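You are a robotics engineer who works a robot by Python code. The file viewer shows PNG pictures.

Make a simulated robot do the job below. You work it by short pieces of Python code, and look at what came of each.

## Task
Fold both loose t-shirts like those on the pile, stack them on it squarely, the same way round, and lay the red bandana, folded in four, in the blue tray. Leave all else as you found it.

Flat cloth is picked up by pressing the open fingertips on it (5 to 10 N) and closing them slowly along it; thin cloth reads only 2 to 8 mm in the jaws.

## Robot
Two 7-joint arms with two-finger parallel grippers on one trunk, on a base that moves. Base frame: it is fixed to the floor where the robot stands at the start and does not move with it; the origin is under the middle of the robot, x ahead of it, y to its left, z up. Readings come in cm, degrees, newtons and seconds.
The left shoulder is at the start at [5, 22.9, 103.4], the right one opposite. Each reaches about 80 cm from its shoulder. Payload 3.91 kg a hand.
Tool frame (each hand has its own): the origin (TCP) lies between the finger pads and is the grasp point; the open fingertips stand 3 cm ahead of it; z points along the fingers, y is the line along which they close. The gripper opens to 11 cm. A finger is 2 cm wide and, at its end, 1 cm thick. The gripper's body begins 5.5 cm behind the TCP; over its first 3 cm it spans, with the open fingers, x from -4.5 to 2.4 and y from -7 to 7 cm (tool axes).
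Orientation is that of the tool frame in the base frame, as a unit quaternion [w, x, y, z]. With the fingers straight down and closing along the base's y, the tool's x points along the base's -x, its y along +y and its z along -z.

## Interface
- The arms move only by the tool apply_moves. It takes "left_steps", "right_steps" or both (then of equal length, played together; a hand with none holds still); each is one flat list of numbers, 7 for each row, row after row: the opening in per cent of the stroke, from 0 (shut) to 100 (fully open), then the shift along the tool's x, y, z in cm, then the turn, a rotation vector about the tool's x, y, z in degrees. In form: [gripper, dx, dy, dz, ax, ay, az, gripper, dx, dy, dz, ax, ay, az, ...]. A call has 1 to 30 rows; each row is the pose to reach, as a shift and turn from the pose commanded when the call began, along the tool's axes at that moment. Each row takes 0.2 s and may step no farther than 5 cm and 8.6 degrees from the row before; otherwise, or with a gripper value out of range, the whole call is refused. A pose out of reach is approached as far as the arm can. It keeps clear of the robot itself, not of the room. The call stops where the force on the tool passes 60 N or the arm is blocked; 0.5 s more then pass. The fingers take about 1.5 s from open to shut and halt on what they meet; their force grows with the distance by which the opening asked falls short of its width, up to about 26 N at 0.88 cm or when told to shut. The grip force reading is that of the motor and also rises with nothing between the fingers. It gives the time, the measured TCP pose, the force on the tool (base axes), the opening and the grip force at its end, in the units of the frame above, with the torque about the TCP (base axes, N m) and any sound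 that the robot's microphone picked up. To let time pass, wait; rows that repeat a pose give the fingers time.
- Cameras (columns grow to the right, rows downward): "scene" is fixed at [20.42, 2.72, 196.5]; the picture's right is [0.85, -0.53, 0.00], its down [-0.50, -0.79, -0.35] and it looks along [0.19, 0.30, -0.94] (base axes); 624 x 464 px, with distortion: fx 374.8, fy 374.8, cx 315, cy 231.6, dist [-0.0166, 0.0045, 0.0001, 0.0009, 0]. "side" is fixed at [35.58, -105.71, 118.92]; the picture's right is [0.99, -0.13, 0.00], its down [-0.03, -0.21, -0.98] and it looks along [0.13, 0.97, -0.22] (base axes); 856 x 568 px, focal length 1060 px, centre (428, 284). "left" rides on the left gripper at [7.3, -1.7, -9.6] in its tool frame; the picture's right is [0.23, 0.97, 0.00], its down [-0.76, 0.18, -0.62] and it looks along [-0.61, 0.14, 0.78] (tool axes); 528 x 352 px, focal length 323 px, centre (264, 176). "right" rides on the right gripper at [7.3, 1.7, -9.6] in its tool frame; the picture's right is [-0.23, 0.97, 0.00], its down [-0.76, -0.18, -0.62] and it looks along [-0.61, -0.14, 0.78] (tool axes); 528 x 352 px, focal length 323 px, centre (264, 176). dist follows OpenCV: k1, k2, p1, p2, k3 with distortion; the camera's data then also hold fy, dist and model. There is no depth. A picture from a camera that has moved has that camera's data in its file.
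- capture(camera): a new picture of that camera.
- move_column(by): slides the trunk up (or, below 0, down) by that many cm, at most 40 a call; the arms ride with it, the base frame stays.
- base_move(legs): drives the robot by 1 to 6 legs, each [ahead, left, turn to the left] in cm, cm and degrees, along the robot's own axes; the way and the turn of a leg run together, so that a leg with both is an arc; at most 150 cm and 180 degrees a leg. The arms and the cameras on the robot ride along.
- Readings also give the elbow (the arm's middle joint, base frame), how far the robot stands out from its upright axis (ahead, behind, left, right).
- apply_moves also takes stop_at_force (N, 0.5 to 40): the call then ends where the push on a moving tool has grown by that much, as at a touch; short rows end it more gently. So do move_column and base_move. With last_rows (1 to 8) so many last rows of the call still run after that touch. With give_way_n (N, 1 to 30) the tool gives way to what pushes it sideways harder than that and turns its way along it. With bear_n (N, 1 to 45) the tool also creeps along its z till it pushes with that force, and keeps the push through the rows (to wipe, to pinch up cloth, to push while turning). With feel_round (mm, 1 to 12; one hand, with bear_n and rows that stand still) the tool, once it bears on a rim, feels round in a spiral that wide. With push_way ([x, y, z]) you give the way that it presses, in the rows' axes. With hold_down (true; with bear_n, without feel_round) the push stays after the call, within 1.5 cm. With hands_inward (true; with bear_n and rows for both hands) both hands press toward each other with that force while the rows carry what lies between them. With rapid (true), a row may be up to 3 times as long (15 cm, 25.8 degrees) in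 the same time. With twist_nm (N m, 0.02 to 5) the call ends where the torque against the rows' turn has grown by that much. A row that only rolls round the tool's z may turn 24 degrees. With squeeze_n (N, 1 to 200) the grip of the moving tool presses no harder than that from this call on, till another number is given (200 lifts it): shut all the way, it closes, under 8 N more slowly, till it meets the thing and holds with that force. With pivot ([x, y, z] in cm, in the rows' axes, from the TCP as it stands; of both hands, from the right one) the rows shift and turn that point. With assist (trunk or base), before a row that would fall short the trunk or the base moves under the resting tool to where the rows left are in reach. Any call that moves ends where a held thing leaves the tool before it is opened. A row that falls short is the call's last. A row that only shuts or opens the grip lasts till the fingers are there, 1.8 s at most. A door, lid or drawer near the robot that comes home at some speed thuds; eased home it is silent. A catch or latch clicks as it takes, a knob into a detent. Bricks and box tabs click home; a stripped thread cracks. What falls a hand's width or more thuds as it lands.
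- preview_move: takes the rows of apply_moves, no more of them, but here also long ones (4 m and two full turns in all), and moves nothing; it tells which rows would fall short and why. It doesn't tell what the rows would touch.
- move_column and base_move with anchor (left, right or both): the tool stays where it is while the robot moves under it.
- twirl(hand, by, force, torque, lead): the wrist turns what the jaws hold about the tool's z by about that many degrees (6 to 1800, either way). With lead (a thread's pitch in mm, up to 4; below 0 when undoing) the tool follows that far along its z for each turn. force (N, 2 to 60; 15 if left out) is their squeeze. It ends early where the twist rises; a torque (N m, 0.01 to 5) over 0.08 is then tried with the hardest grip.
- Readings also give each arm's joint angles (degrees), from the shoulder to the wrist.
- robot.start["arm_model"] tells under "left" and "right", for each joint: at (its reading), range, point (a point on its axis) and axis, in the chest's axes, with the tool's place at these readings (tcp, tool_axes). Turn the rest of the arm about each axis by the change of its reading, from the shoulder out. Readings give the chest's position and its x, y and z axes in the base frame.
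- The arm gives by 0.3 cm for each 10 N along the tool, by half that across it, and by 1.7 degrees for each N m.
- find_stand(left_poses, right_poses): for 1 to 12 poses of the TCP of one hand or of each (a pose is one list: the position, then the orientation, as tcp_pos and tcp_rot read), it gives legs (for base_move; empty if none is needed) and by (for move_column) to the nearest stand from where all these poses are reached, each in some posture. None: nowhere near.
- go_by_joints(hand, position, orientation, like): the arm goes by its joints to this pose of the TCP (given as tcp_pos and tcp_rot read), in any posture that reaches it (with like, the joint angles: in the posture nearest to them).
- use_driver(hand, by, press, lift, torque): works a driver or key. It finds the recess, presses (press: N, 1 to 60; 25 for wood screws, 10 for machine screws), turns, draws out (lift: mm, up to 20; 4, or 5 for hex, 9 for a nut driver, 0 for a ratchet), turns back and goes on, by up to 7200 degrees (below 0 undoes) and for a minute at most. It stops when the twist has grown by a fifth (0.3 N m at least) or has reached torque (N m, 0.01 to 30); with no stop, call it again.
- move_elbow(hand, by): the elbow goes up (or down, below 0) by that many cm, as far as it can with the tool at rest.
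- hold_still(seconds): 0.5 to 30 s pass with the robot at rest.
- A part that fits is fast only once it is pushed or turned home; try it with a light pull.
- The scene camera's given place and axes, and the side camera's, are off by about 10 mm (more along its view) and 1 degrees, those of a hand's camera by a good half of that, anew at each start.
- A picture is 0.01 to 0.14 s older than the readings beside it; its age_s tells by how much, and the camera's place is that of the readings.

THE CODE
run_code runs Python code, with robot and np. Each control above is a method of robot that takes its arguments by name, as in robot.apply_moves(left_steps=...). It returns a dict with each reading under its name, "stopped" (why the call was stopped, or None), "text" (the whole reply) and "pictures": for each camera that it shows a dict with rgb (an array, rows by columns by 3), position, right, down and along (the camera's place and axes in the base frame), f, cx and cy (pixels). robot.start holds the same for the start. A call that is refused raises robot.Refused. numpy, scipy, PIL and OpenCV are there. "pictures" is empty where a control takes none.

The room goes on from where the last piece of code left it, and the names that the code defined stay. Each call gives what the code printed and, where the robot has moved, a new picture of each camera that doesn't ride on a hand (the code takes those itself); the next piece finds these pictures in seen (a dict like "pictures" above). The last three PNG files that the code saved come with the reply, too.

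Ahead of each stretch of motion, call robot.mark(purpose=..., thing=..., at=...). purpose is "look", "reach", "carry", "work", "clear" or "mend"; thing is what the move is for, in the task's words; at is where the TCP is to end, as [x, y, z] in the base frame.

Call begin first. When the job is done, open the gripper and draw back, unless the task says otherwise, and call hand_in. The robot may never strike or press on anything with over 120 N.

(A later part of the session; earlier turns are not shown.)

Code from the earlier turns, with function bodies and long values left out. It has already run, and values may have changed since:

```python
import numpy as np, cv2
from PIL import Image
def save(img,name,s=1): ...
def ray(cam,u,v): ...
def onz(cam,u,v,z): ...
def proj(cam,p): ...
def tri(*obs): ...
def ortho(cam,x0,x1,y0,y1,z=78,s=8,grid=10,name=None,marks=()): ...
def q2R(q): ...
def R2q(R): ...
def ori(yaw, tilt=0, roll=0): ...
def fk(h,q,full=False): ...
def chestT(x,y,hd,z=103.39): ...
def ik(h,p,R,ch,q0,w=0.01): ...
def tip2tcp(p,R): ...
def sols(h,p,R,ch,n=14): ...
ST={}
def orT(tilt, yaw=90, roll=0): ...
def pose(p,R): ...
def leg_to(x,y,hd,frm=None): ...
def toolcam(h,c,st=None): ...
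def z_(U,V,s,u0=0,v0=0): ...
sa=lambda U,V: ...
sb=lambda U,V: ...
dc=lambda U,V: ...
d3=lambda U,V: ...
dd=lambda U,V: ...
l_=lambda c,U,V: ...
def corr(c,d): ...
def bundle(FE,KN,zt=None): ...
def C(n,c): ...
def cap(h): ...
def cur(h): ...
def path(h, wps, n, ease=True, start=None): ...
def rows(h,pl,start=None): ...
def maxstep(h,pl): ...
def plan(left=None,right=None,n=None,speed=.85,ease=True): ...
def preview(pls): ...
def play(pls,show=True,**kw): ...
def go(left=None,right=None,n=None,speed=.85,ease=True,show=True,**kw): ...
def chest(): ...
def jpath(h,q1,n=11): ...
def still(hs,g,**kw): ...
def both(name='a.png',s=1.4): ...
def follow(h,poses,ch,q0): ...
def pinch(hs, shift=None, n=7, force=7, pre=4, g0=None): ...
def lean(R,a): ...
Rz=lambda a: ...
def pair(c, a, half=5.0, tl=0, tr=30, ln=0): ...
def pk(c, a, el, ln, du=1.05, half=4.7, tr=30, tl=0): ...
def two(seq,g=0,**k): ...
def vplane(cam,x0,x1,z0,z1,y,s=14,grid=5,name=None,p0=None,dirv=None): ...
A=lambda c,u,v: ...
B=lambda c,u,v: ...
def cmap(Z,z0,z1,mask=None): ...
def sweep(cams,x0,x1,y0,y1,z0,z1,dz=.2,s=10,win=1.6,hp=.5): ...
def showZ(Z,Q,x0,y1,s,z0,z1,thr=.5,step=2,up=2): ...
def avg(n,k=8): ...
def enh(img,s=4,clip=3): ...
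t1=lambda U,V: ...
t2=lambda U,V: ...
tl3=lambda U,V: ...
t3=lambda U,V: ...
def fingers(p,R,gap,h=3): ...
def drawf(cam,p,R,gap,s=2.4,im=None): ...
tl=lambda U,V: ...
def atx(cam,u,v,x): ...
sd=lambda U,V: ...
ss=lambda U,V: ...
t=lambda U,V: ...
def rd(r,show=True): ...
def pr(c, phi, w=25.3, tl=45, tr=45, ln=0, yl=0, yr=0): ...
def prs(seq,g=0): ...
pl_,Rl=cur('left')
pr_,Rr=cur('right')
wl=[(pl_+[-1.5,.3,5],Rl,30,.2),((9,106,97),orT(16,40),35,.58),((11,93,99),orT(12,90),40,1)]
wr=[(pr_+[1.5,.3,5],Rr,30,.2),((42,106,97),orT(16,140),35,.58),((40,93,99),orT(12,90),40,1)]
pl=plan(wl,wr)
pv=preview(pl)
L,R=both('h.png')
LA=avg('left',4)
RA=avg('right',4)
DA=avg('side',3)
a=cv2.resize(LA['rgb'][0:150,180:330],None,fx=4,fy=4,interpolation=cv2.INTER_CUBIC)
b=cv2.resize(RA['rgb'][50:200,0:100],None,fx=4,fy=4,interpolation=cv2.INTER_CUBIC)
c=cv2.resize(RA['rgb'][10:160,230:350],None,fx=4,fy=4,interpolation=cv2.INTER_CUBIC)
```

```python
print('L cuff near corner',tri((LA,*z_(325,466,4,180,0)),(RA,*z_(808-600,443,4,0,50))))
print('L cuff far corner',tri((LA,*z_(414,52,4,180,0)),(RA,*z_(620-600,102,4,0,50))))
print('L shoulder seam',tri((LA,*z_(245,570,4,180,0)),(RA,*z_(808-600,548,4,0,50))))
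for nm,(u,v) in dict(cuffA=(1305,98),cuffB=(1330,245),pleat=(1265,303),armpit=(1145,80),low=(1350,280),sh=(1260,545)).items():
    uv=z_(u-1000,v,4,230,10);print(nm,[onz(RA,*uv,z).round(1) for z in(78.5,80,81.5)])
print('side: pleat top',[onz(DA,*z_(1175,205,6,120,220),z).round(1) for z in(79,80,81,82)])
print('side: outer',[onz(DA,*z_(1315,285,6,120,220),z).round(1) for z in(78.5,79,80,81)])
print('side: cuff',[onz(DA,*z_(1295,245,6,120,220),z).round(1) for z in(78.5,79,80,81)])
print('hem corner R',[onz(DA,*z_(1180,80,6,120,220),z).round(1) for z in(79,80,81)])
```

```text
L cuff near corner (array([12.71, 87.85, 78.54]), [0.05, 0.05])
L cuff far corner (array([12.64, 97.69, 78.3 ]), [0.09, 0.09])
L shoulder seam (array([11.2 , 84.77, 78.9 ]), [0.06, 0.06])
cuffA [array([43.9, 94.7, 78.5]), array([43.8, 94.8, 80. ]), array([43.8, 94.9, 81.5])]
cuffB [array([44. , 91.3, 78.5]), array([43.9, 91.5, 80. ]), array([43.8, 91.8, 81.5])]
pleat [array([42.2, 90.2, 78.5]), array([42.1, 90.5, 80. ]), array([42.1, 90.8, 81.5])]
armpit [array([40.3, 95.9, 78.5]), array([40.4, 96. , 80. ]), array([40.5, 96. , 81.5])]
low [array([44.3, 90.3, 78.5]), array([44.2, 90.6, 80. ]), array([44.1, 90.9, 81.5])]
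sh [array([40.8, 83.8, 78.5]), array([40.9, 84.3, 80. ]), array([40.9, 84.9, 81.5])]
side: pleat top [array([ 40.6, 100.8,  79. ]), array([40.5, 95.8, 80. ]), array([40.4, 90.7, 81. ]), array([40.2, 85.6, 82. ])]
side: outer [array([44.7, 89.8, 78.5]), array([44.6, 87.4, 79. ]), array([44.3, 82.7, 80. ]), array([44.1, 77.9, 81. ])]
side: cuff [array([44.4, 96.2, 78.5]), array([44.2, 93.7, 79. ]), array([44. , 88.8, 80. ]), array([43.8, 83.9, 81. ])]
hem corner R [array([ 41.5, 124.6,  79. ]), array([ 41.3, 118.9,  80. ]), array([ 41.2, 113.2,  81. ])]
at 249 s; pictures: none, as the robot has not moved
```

```python
wl=[((10.5,108,94),orT(18,90),36,.5),((11,119.5,85),orT(20,90),35,1)]
wr=[((27,92,94),orT(6,90),36,.5),((11.9,90.7,85),orT(0,90),34,1)]
pl=plan(wl,wr,n=14);pv=preview(pl)
ch=chest()
follow('right',[(w[0],w[1]) for w in wr]+[((11.7,90.5,78.7),orT(0,90)),((18,91,88),lean(orT(0,100),10)),((26,91,80),lean(orT(0,115),20))],ch,ST['right_joint angles'])
follow('left',[(w[0],w[1]) for w in wl]+[((11,119.5,78.5),orT(20,90)),((16,119.5,84),orT(20,90)),((20,119.5,80),orT(20,90))],ch,ST['left_joint angles'])
robot.mark(purpose='reach',thing='teal t-shirt left sleeve and hem corner',at=[11.9,90.7,88])
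if 'every row' in pv['text']: play(pl)
L,R=both('h.png')
Image.fromarray(np.hstack([ortho(L,0,30,102,128,z=78.3,s=24,grid=2),ortho(R,0,30,76,102,z=78.8,s=24,grid=2)])).save('a.png')
```

```text
14 rows; every row is in reach
   right [27 92 94] [ 122.   16. -119.  115.  -73.   62.   87.] err 0.00 elbow [ 54.  85. 129.] wrist [ 27.  90. 116.]
   right [12. 91. 85.] [ 105.  -12. -118.   86.  -70.   61.   89.] err 0.00 elbow [ 38.  88. 121.] wrist [ 12.  91. 107.]
   right [12. 90. 79.] [  98.  -15. -124.   82.  -75.   56.   90.] err 0.00 elbow [ 37.  89. 117.] wrist [ 12.  91. 101.]
   right [18 91 88] [ 109.    7. -117.  105.  -76.   52.   79.] err 0.00 elbow [ 49.  89. 123.] wrist [ 22.  91. 110.]
   right [26 91 80] [ 101.   24. -128.  113.  -93.   35.   61.] err 0.00 elbow [ 58.  88. 118.] wrist [ 34.  91. 101.]
   left [ 10. 108.  94.] [ 117.   28. -124.   98.  -86.   60.   66.] err 0.00 elbow [-13.  85. 125.] wrist [ 10. 101. 115.]
   left [ 11. 120.  85.] [  97.   15. -123.   62.  -84.   53.   49.] err 0.00 elbow [ -6.  90. 117.] wrist [ 11. 112. 106.]
   left [ 11. 120.  78.] [  90.   13. -124.   57.  -86.   47.   49.] err 0.00 elbow [ -4.  90. 113.] wrist [ 11. 112.  99.]
   left [ 16. 120.  84.] [  95.    8. -122.   57.  -84.   54.   51.] err 0.00 elbow [ -2.  90. 116.] wrist [ 16. 112. 105.]
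   left [ 20. 120.  80.] [  89.   -0. -122.   47.  -84.   52.   51.] err 0.00 elbow [  3.  90. 112.] wrist [ 20. 112. 101.]
t 252.7 stopped: None
  left tcp [ 11.   118.48  87.74] tip [ 11.   119.49  84.91] z [-0.    0.34 -0.94] F [0.3, 0.2, 0.1] gap 3.86 grip 0.0 q [97.1, 15.5, -121.8, 62.1, -84.6, 53.5, 48.5] elb [-5.78, 89.59, 116.4]
  right tcp [11.96 90.55 87.97] tip [11.96 90.54 84.97] z [ 0. -0. -1.] F [-0.2, 0.1, -0.1] gap 3.86 grip 0.1 q [105.4, -11.7, -117.7, 86.5, -70.5, 61.4, 89.0] elb [38.6, 88.41, 120.81]
  base [23.31, 53.96, 89.8] chest [23.56, 54.24, 113.69]
at 253 s; pictures: scene, side, h.png, a.png
```

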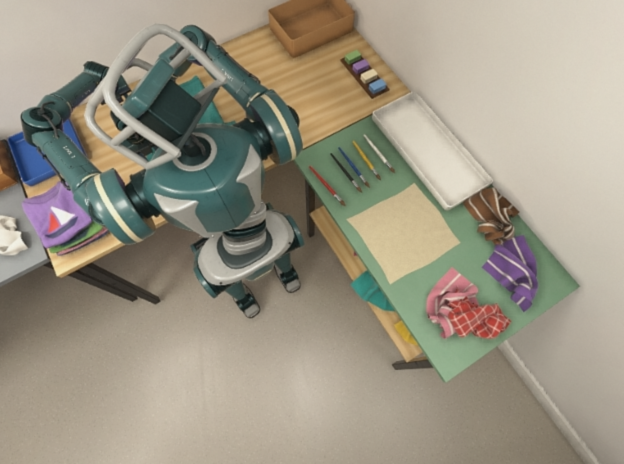

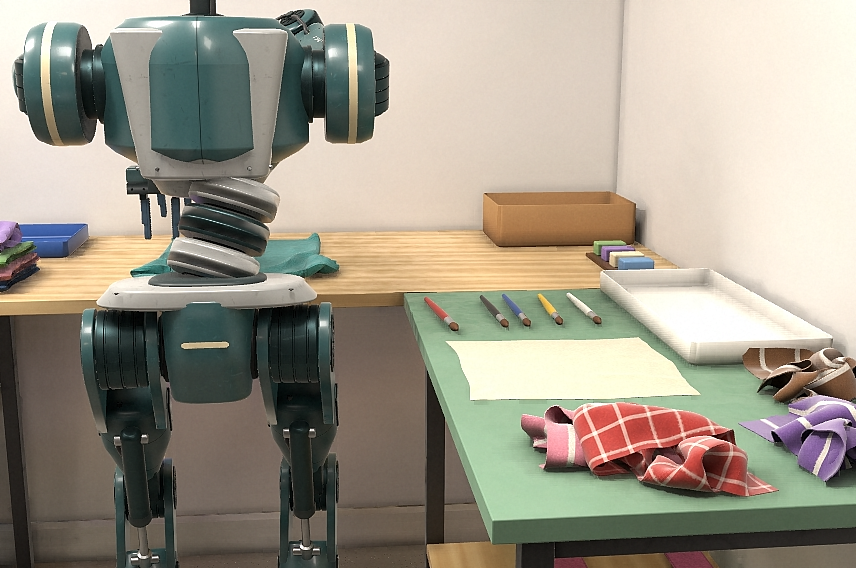

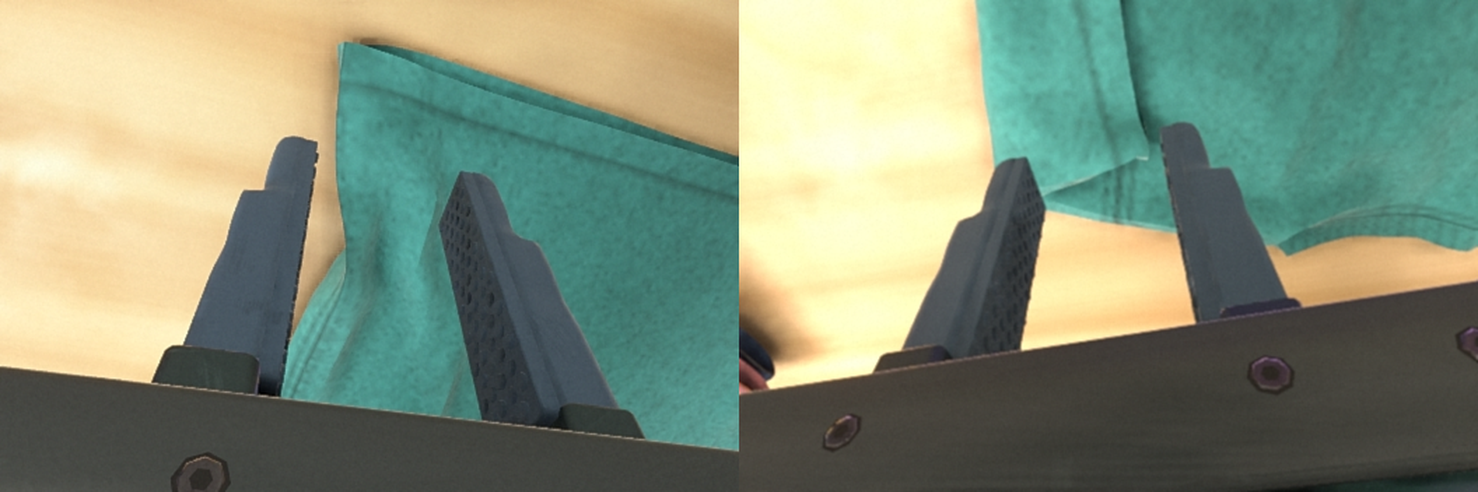

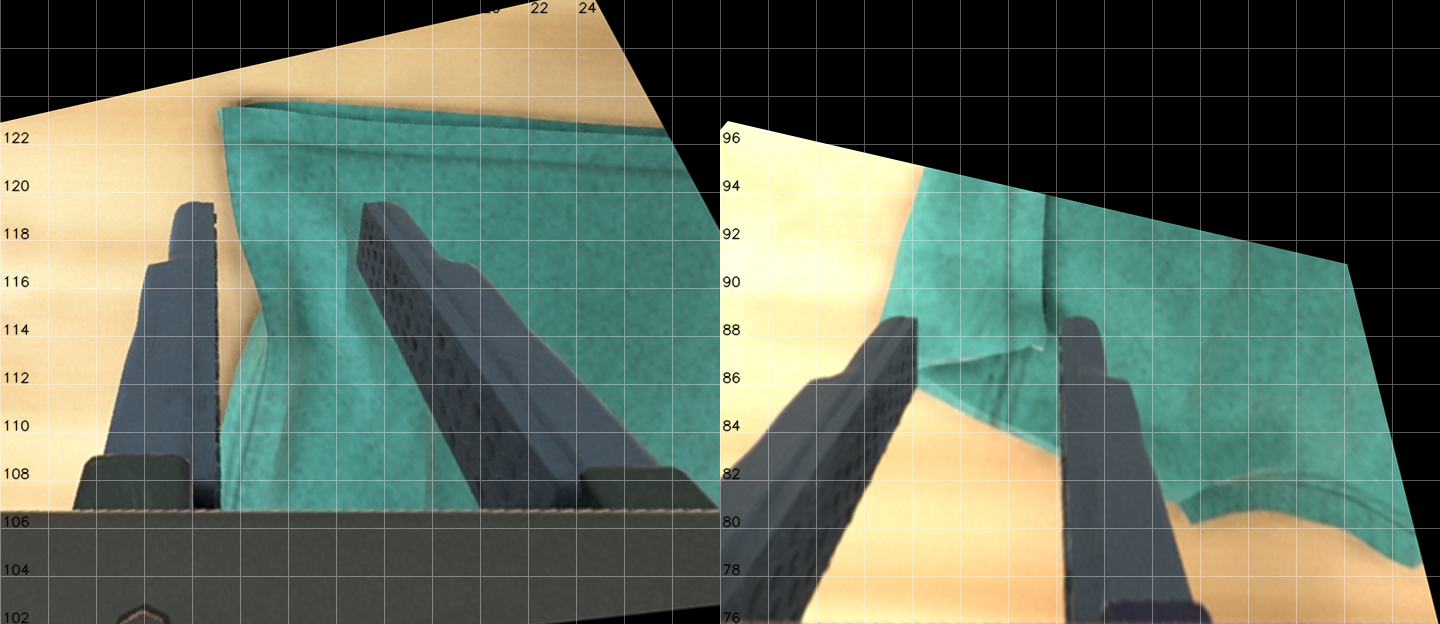

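```python
robot.mark(purpose='reach',thing='teal t-shirt left sleeve and hem corner',at=[12.6,90.5,81.7])
r=go(left=[((10.55,120.6,79.3),orT(20,90),35)],right=[((12.6,90.5,79.6),orT(0,90),34)],n=6,show=False)
r=pinch(['left','right'],{'left':[1.85,0,0],'right':[-1.85,0,0]},force=5)
L,R=both('h.png')
```

```text
t 257.2 stopped: None
  left tcp [ 12.3  119.93  81.67] tip [ 12.3  120.98  78.86] z [-0.    0.35 -0.94] F [-1.2, -0.8, 5.4] gap 0.35 grip 7.6 q [87.9, 9.3, -121.6, 49.5, -85.4, 49.3, 45.0] elb [-2.49, 90.2, 111.62]
  right tcp [10.73 90.48 81.63] tip [10.73 90.5  78.63] z [-0.    0.01 -1.  ] F [0.9, 0.3, 3.9] gap 0.39 grip 25.1 q [95.9, -15.5, -121.4, 80.0, -77.4, 58.9, 90.1] elb [36.7, 88.59, 115.71]
  base [23.31, 53.96, 89.8] chest [23.58, 54.17, 113.71]
at 257 s; pictures: scene, side, h.png
```

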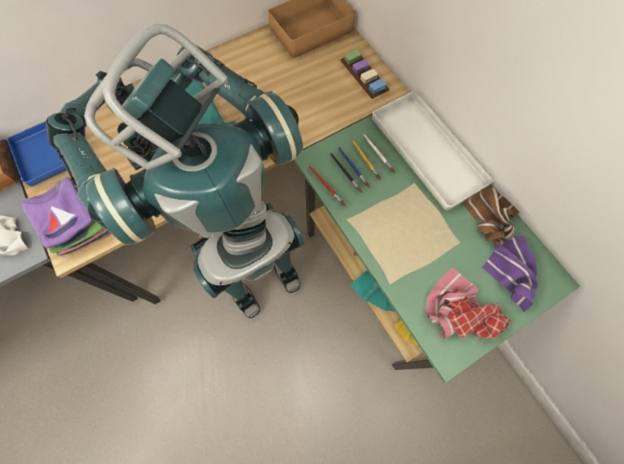

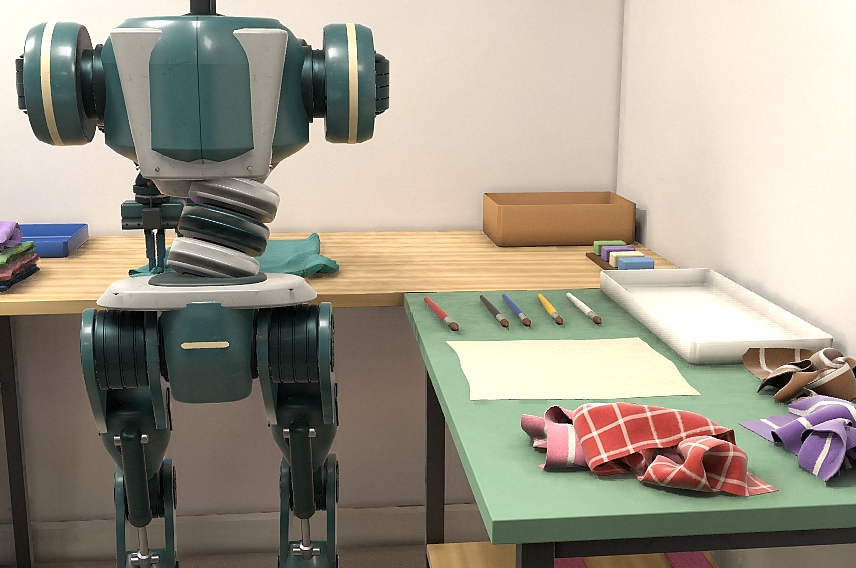

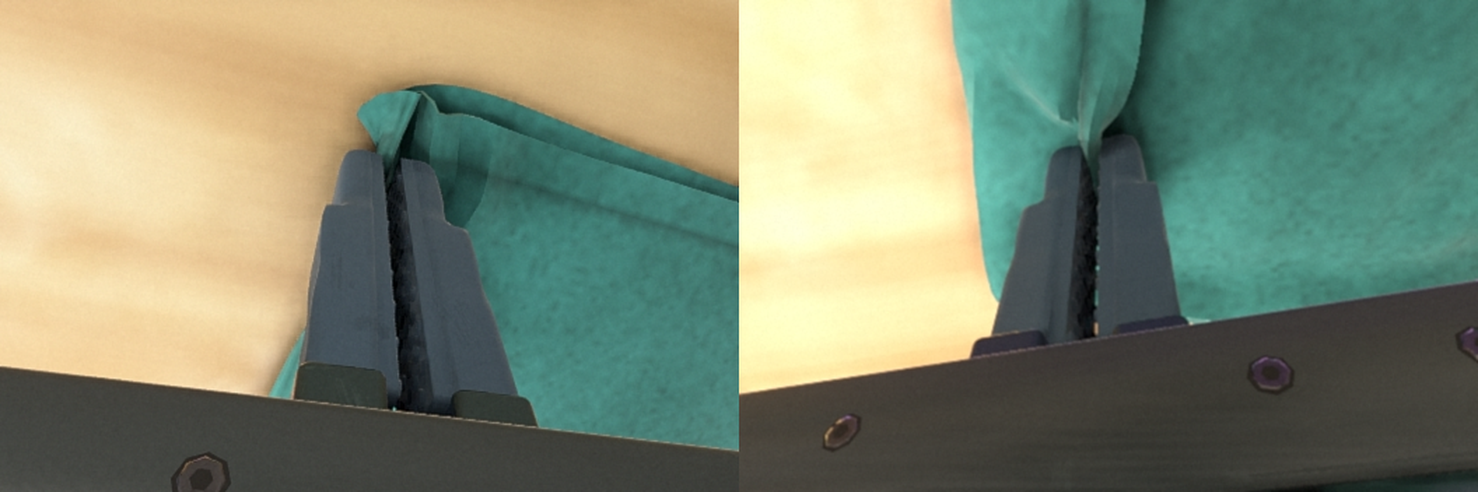

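```python
wl=[((12.9,121,80.6),orT(20,90),0,.2),((15.5,120.8,82.6),orT(20,90),0,.52),((19,120.6,80.5),lean(orT(20,90),5),0,1)]
wr=[((11.6,90.6,83),orT(0,93),0,.2),((16.3,90.9,88),lean(orT(0,102),10),0,.52),((26.5,91.3,81),lean(orT(0,113),22),0,1)]
pl=plan(wl,wr,n=15);pv=preview(pl)
robot.mark(purpose='work',thing='teal t-shirt left side',at=[27.6,91.3,83.8])
if 'every row' in pv['text']: play(pl)
L,R=both('h.png')
Image.fromarray(np.hstack([ortho(L,5,35,102,128,z=78.8,s=24,grid=2),ortho(R,5,35,76,102,z=78.8,s=24,grid=2)])).save('a.png')
```

```text
15 rows; every row is in reach
t 260.8 stopped: None
  left tcp [ 19.39 119.53  82.95] tip [ 19.15 120.54  80.14] z [-0.08  0.34 -0.94] F [0.3, -0.4, 0.2] gap 0.32 grip 7.3 q [86.9, -3.8, -121.7, 38.7, -85.3, 57.1, 47.3] elb [4.59, 90.02, 111.09]
  right tcp [27.67 91.24 83.56] tip [26.55 91.22 80.78] z [-0.37 -0.01 -0.93] F [-0.5, -0.4, -0.3] gap 0.39 grip 26.0 q [94.7, 30.8, -120.3, 114.1, -94.3, 41.2, 58.8] elb [61.0, 86.61, 115.1]
  base [23.31, 53.96, 89.8] chest [23.57, 54.25, 113.81]
at 261 s; pictures: scene, side, h.png, a.png
```

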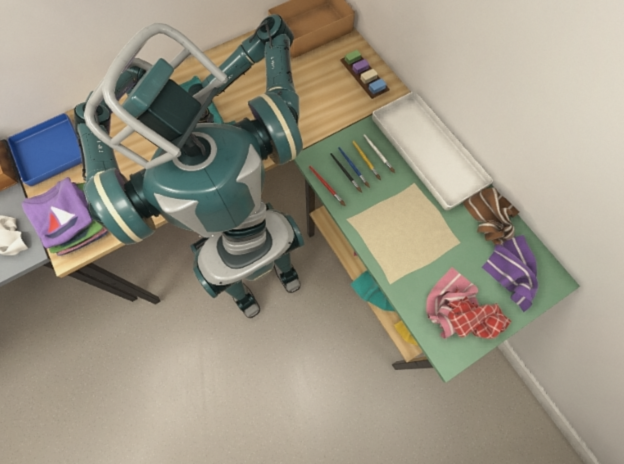

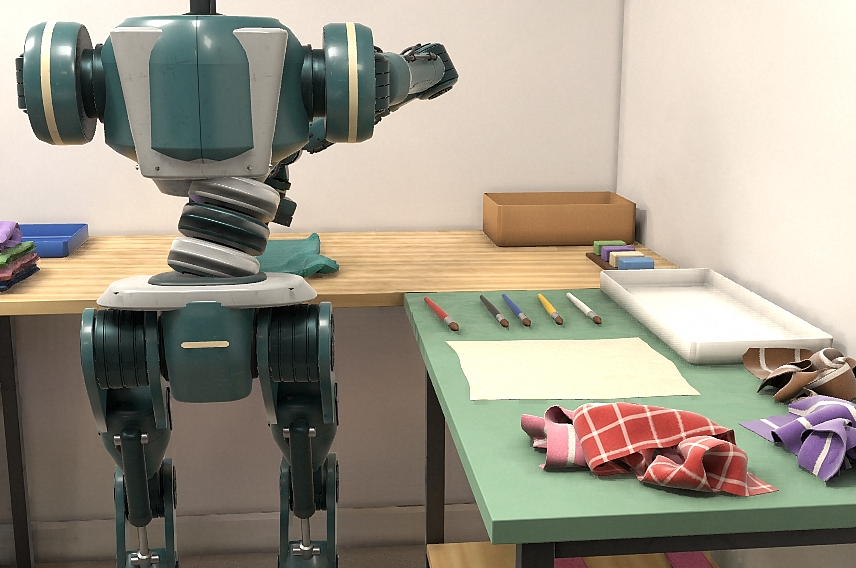

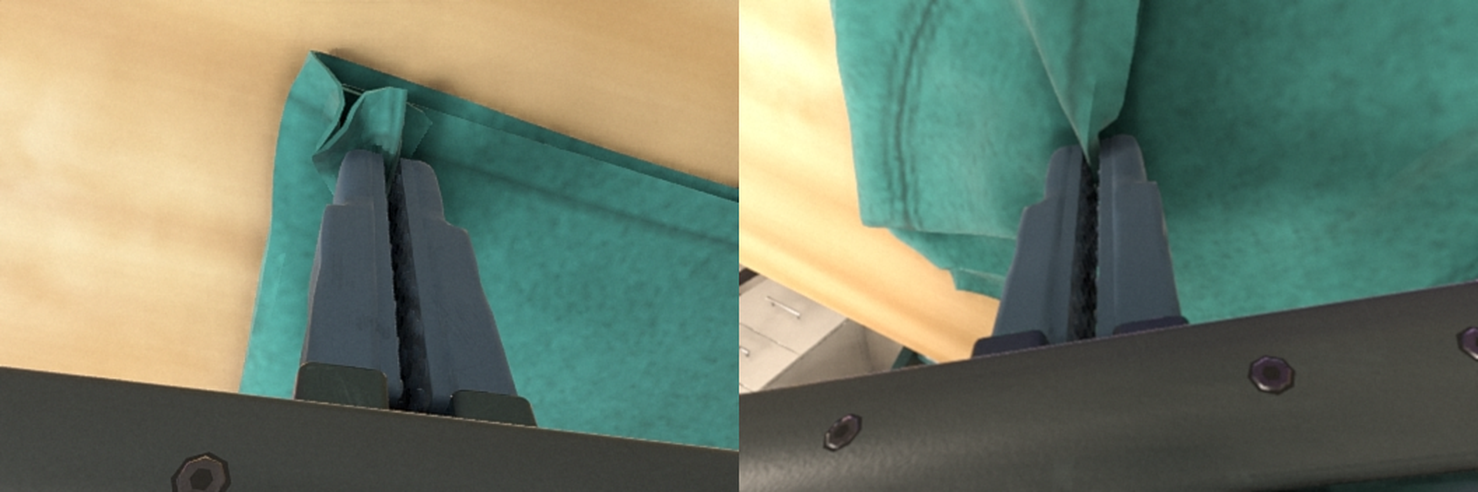

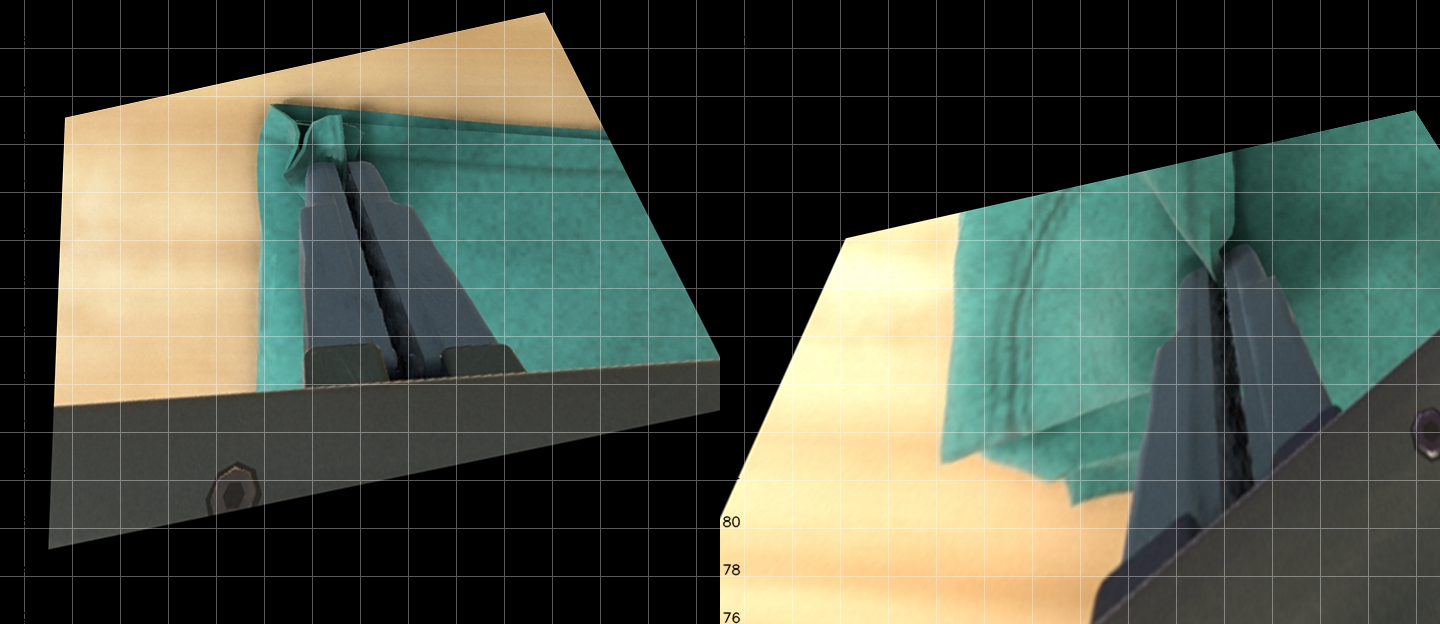

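```python
pl_,Rl=cur('left');pr_,Rr=cur('right')
robot.mark(purpose='clear',thing='teal t-shirt left side',at=[23,119.5,90])
wl=[(pl_+[.6,0,0],Rl,12,.15),(pl_+[1.9,0,0],Rl,30,.42),(pl_+[4.2,-.5,1.3],Rl,34,.68),((24,118,88),orT(20,90),34,1)]
wr=[(pr_+[.5,0,0],Rr,12,.15),(pr_+[1.6,0,.4],Rr,28,.42),(pr_+[3,0,3],Rr,34,.68),((33,93,91),orT(8,100),34,1)]
pl=plan(wl,wr,n=12,ease=False);pv=preview(pl)
if 'every row' in pv['text']:
    play(pl,show=False)
    L1,R1=both('g.png')
    robot.mark(purpose='reach',thing='teal t-shirt right sleeve and hem corner',at=[39.5,93,94])
    r=rd(robot.base_move(legs=[leg_to(29.8,54.5,90)]))
L,R=both('h.png')
Image.fromarray(np.vstack([np.hstack([ortho(L1,8,48,102,128,z=78.8,s=18,grid=2),ortho(L,8,48,102,128,z=78.8,s=18,grid=2)]),np.hstack([ortho(R1,8,48,76,102,z=78.8,s=18,grid=2),ortho(R,8,48,76,102,z=78.8,s=18,grid=2)])])).save('a.png')
```

```text
12 rows; every row is in reach
  !! NOTE: stopped in leg 1 the robot was blocked (the scanner: something stands in the base's way); the commanded pose is now the measured one
t 267.0 stopped: stopped in leg 1: the robot was blocked (the scanner: something stands in the base's way); the commanded pose is now the measured one
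  left tcp [ 27.75 117.29  90.85] tip [ 27.73 118.31  88.03] z [-0.01  0.34 -0.94] F [0.3, 0.0, 0.1] gap 3.84 grip 0.0 q [97.2, -1.7, -117.7, 52.3, -83.7, 61.0, 55.7] elb [7.31, 90.4, 116.72]
  right tcp [36.85 92.94 93.96] tip [36.77 93.36 90.99] z [-0.03  0.14 -0.99] F [-0.4, 0.0, -0.3] gap 3.77 grip 0.0 q [114.6, 30.4, -118.6, 121.3, -87.5, 64.1, 76.6] elb [64.59, 85.0, 124.41]
  base [27.06, 54.58, 90.0] chest [27.44, 54.52, 113.74]
at 267 s; pictures: scene, side, g.png, h.png, a.png
```

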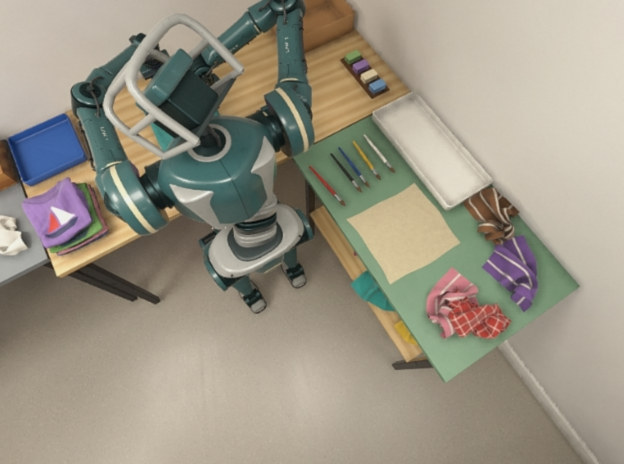

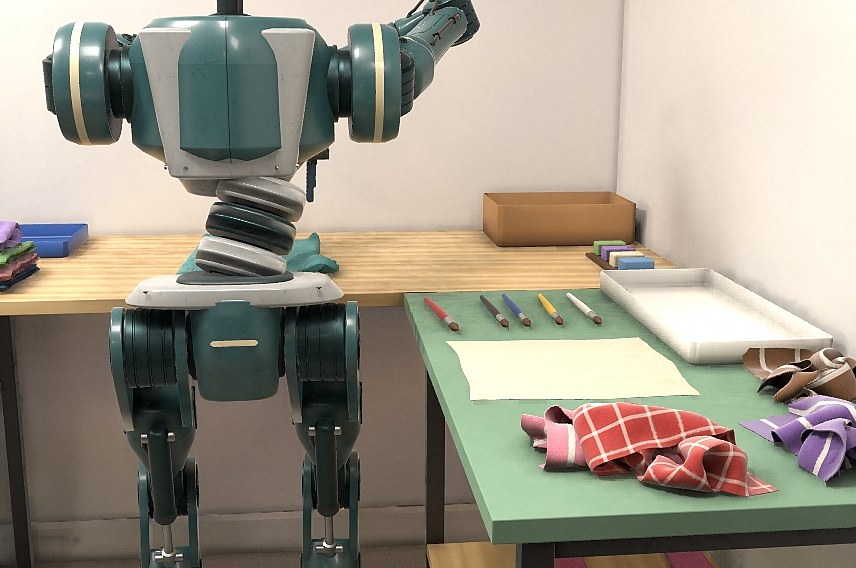

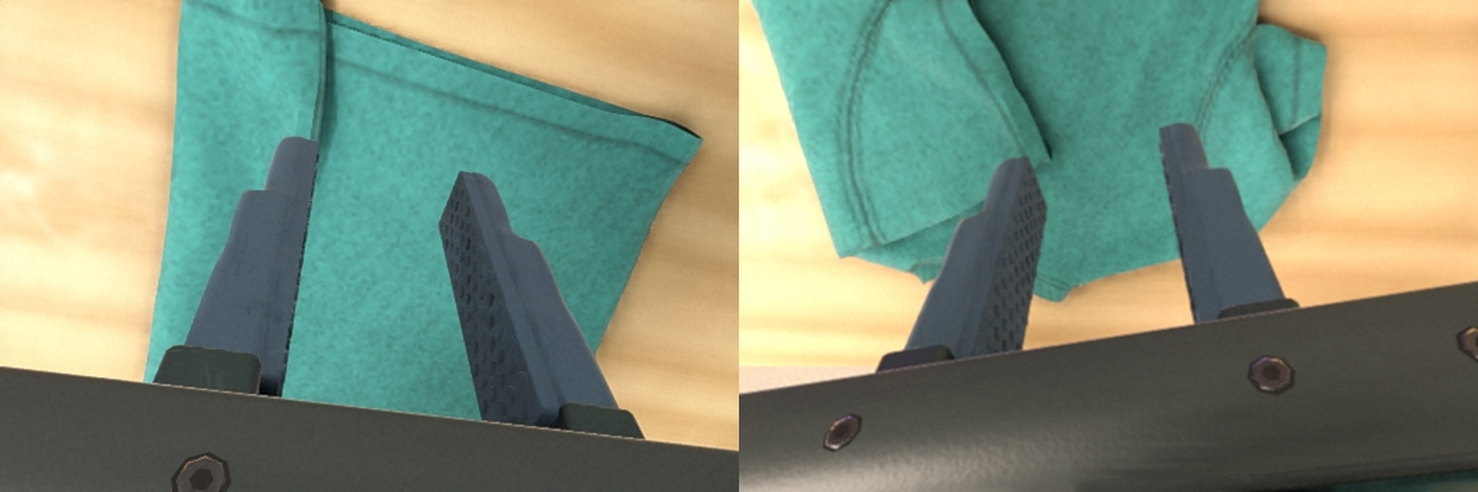

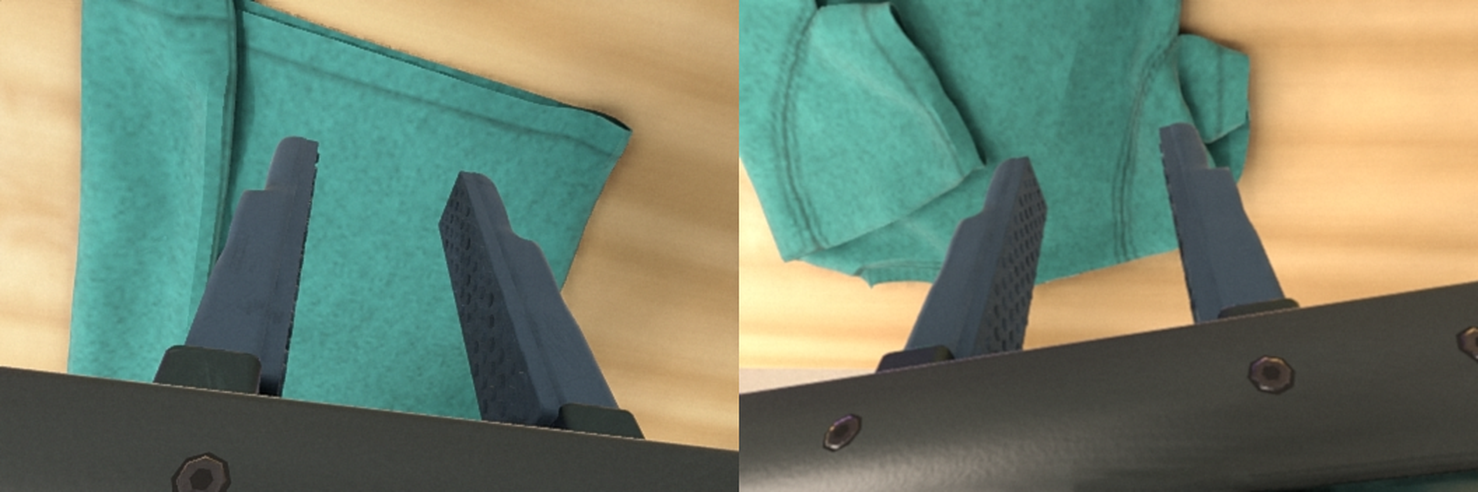

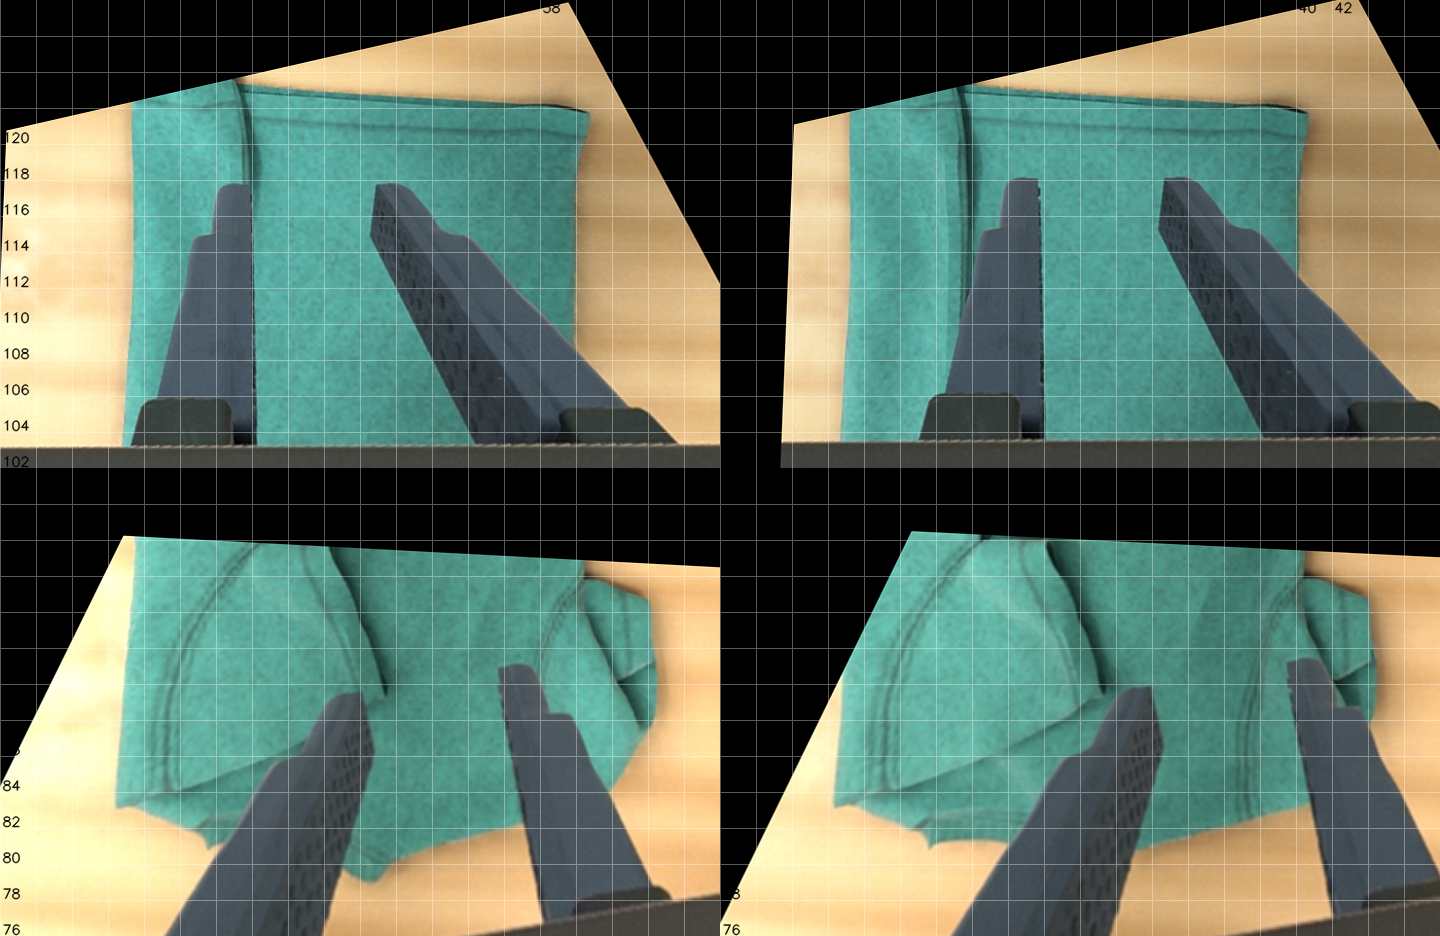

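```python
ch=chest()
wr=[((45,103,94),orT(14,92),34,.45),((39.2,119,85),orT(20,90),34,1)]
wl=[((26,104,94),orT(14,90),34,.42),((42.8,93.2,85),orT(5,90),32,1)]
follow('left',[(w[0],w[1]) for w in wl]+[((43.5,93,78.5),orT(5,90)),((45,92,84),orT(5,90)),((34,92,91),lean(orT(5,85),-10)),((21,92,81),lean(orT(5,80),-22))],ch,ST['left_joint angles'])
follow('right',[(w[0],w[1]) for w in wr]+[((39,119.5,78.5),orT(20,90)),((34,119.5,83),orT(20,90)),((30,119.5,80),orT(20,90))],ch,ST['right_joint angles'])
pl=plan(wl,wr,n=16);pv=preview(pl)
# least distance between the two arms along the way
def armpts(h,p,Rm,q0):
    q,e=ik(h,tip2tcp(p,Rm),Rm,ch,q0,w=.02);pts=fk(h,q,True)[2];E=ch[1]@pts[3]+ch[0];W=ch[1]@pts[5]+ch[0]
    return q,np.vstack([np.linspace(E,W,8),np.linspace(W,p,8),[p-12.6*Rm[:,2]+7.3*Rm[:,0]]])
def gapchk(pl):
    ql,qr=ST['left_joint angles'],ST['right_joint angles'];o=[]
    for (p,Rm,_),(p2,Rm2,_2) in zip(pl['left'],pl['right']):
        ql,A=armpts('left',p,Rm,ql);qr,B=armpts('right',p2,Rm2,qr);o.append(np.linalg.norm(A[:,None]-B[None],axis=2).min())
    print('arm gap',np.round(o,0))
gapchk(pl)
```

```text
left [ 26 104  94] [ 113.   13. -116.   94.  -82.   66.   77.] err 0.00 elbow [ -0.  88. 125.] wrist [ 26.  99. 115.]
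   left [43. 93. 85.] [ 101.  -16. -114.   77.  -78.   66.   90.] err 0.00 elbow [ 15.  88. 118.] wrist [ 43.  91. 107.]
   left [44. 93. 78.] [  93.  -20. -120.   72.  -82.   62.   90.] err 0.00 elbow [ 17.  88. 114.] wrist [ 43.  91. 100.]
   left [45 92 84] [  99.  -21. -114.   74.  -78.   67.   91.] err 0.00 elbow [ 17.  88. 117.] wrist [ 45.  90. 106.]
   left [34 92 91] [ 109.    9. -110.  106.  -82.   59.   90.] err 0.00 elbow [  2.  89. 123.] wrist [ 30.  90. 113.]
   left [21 92 81] [  98.   38. -125.  120. -104.   38.   76.] err 0.00 elbow [-13.  85. 116.] wrist [ 12.  90. 101.]
   right [ 45 103  94] [ 117.   41. -121.  109.  -87.   65.   63.] err 0.00 elbow [ 69.  82. 124.] wrist [ 45.  98. 115.]
   right [ 39. 119.  85.] [  96.   16. -119.   64.  -88.   55.   51.] err 0.00 elbow [ 57.  90. 116.] wrist [ 39. 111. 106.]
   right [ 39. 120.  78.] [  88.   12. -120.   56.  -90.   50.   50.] err 0.00 elbow [ 55.  90. 112.] wrist [ 39. 112.  99.]
   right [ 34. 120.  83.] [  92.    7. -118.   55.  -88.   55.   52.] err 0.00 elbow [ 52.  90. 114.] wrist [ 34. 112. 104.]
   right [ 30. 120.  80.] [  87.   -1. -118.   45.  -88.   55.   52.] err 0.00 elbow [ 48.  90. 111.] wrist [ 30. 112. 101.]
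16 rows; every row is in reach
arm gap [15. 15. 15. 16. 17. 18. 19. 19. 18. 15. 13. 11. 11. 12. 12. 11.]
at 267 s; pictures: scene, side
```

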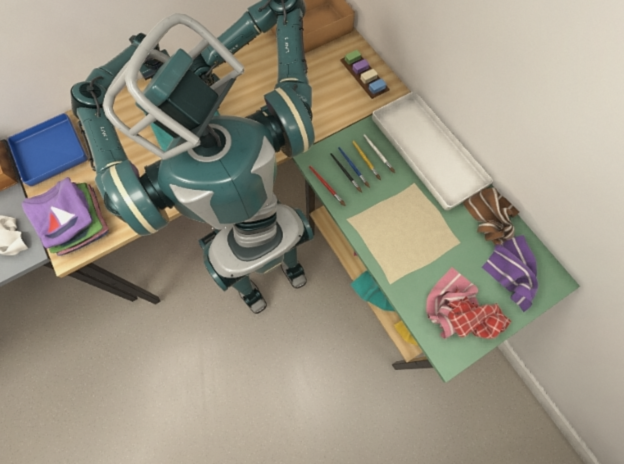

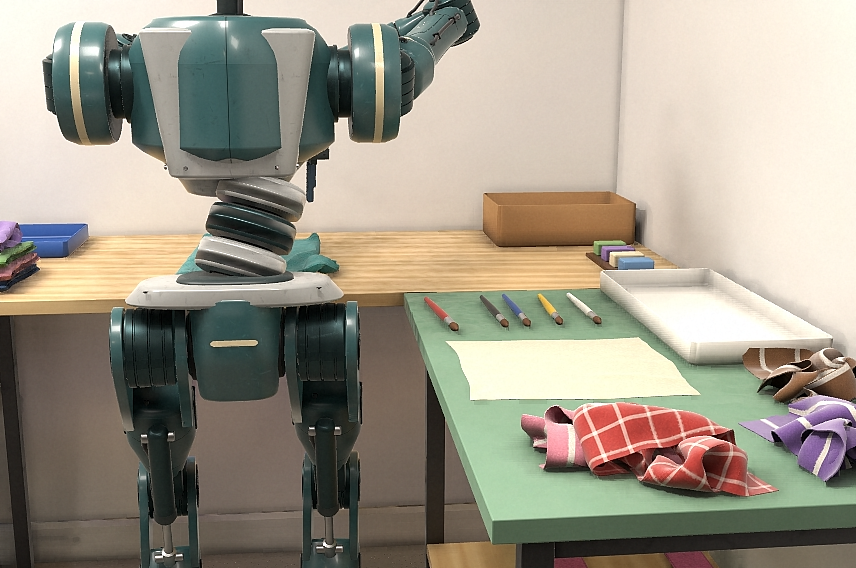

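```python
for tl,yw in((22,90),(25,75),(30,80)):
    wr=[((47,104,94),orT(14,92),34,.4),((39.2,119,85),orT(20,90),34,1)]
    wl=[((24,101,93),orT(18,90),34,.48),((42.8,93.2,85),orT(tl,yw),32,1)]
    follow('left',[(w[0],w[1]) for w in wl]+[((43.5,93,78.5),orT(tl,yw)),((45,92,84),orT(tl,yw))],ch,ST['left_joint angles'])
    pl=plan(wl,wr,n=16);pv=preview(pl);gapchk(pl)
```

```text
left [ 24 101  93] [ 115.   17. -118.  107.  -91.   64.   88.] err 0.00 elbow [ -3.  87. 126.] wrist [ 24.  94. 114.]
   left [43. 93. 85.] [ 104.  -19. -117.   88.  -97.   66.  111.] err 0.00 elbow [ 17.  88. 120.] wrist [ 43.  85. 105.]
   left [44. 93. 78.] [  95.  -23. -123.   82. -103.   63.  113.] err 0.00 elbow [ 18.  87. 115.] wrist [43. 85. 99.]
   left [45 92 84] [ 101.  -23. -116.   84.  -99.   68.  111.] err 0.00 elbow [ 18.  87. 118.] wrist [ 45.  84. 104.]
16 rows; every row is in reach
arm gap [15. 15. 16. 18. 21. 22. 23. 23. 22. 21. 19. 17. 15. 14. 14. 13.]
   left [ 24 101  93] [ 115.   17. -118.  107.  -91.   64.   88.] err 0.00 elbow [ -3.  87. 126.] wrist [ 24.  94. 114.]
   left [43. 93. 85.] [ 104.  -16. -117.   94. -106.   61.  103.] err 0.00 elbow [ 15.  88. 120.] wrist [ 40.  84. 105.]
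   left [44. 93. 78.] [  96.  -20. -124.   88. -112.   58.  106.] err 0.00 elbow [ 17.  88. 116.] wrist [41. 84. 98.]
   left [45 92 84] [ 102.  -20. -117.   91. -106.   63.  103.] err 0.00 elbow [ 17.  88. 119.] wrist [ 43.  83. 104.]
16 rows; every row is in reach
arm gap [15. 15. 16. 18. 21. 22. 23. 23. 22. 20. 18. 17. 16. 14. 14. 14.]
   left [ 24 101  93] [ 115.   17. -118.  107.  -91.   64.   88.] err 0.00 elbow [ -3.  87. 126.] wrist [ 24.  94. 114.]
   left [43. 93. 85.] [ 104.  -18. -118.   96. -111.   65.  113.] err 0.00 elbow [ 16.  88. 120.] wrist [ 41.  82. 104.]
   left [44. 93. 78.] [  96.  -22. -125.   89. -117.   62.  116.] err 0.00 elbow [ 18.  88. 115.] wrist [42. 82. 98.]
   left [45 92 84] [ 101.  -22. -117.   91. -111.   67.  113.] err 0.00 elbow [ 18.  87. 118.] wrist [ 43.  81. 103.]
16 rows; every row is in reach
arm gap [15. 15. 16. 18. 21. 22. 23. 23. 22. 21. 19. 17. 16. 15. 15. 14.]
at 267 s; pictures: scene, side
```

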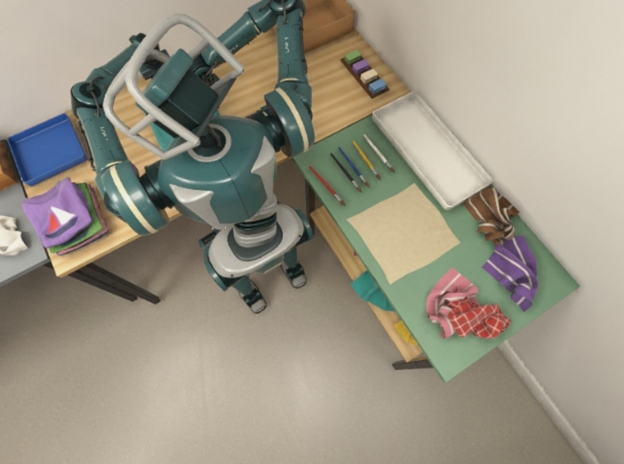

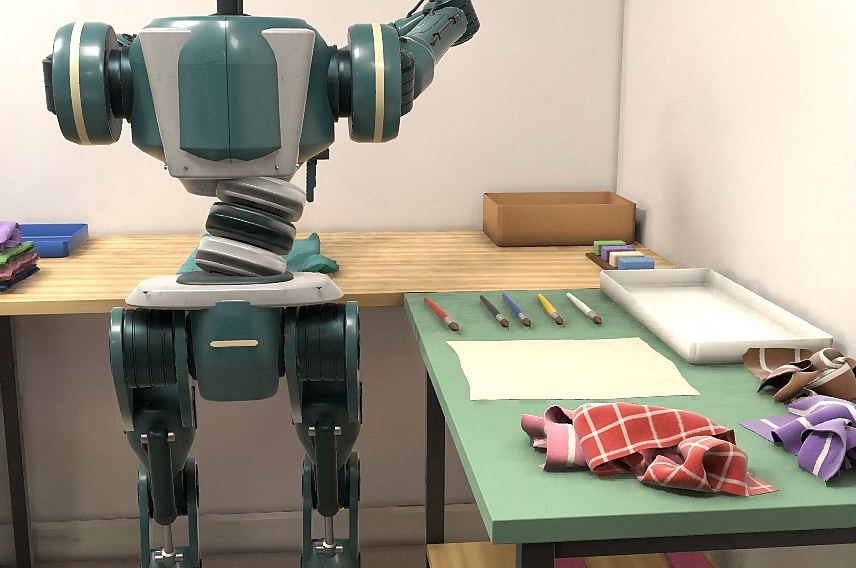

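```python
wr=[((47,104,94),orT(14,92),34,.4),((39.2,119,85),orT(20,90),34,1)]
wl=[((24,101,93),orT(18,90),34,.48),((42.6,92.5,83.5),orT(25,80),32,1)]
pl=plan(wl,wr,n=17);pv=preview(pl);gapchk(pl)
robot.mark(purpose='reach',thing='teal t-shirt right sleeve and hem corner',at=[42.4,91.3,86.2])
if 'every row' in pv['text']: play(pl)
L,R=both('h.png')
Image.fromarray(np.hstack([ortho(L,28,54,78,102,z=79,s=28,grid=2),ortho(R,24,50,104,128,z=78.6,s=28,grid=2)])).save('a.png')
```

```text
17 rows; every row is in reach
arm gap [15. 15. 16. 18. 20. 22. 23. 23. 23. 22. 20. 18. 17. 16. 16. 15. 15.]
t 270.9 stopped: None
  left tcp [42.4  91.25 86.21] tip [42.63 92.49 83.49] z [ 0.08  0.41 -0.91] F [0.2, 0.3, -0.2] gap 3.54 grip 0.0 q [98.7, -15.8, -115.4, 93.6, -109.5, 66.9, 107.5] elb [14.8, 88.69, 117.3]
  right tcp [ 39.18 117.99  87.89] tip [ 39.19 119.01  85.07] z [ 0.    0.34 -0.94] F [-0.2, 0.0, 0.4] gap 3.77 grip 0.0 q [95.9, 16.0, -118.1, 64.3, -89.1, 55.6, 51.6] elb [57.21, 89.71, 115.91]
  base [27.06, 54.58, 90.0] chest [27.44, 54.52, 113.7]
at 271 s; pictures: scene, side, h.png, a.png
```

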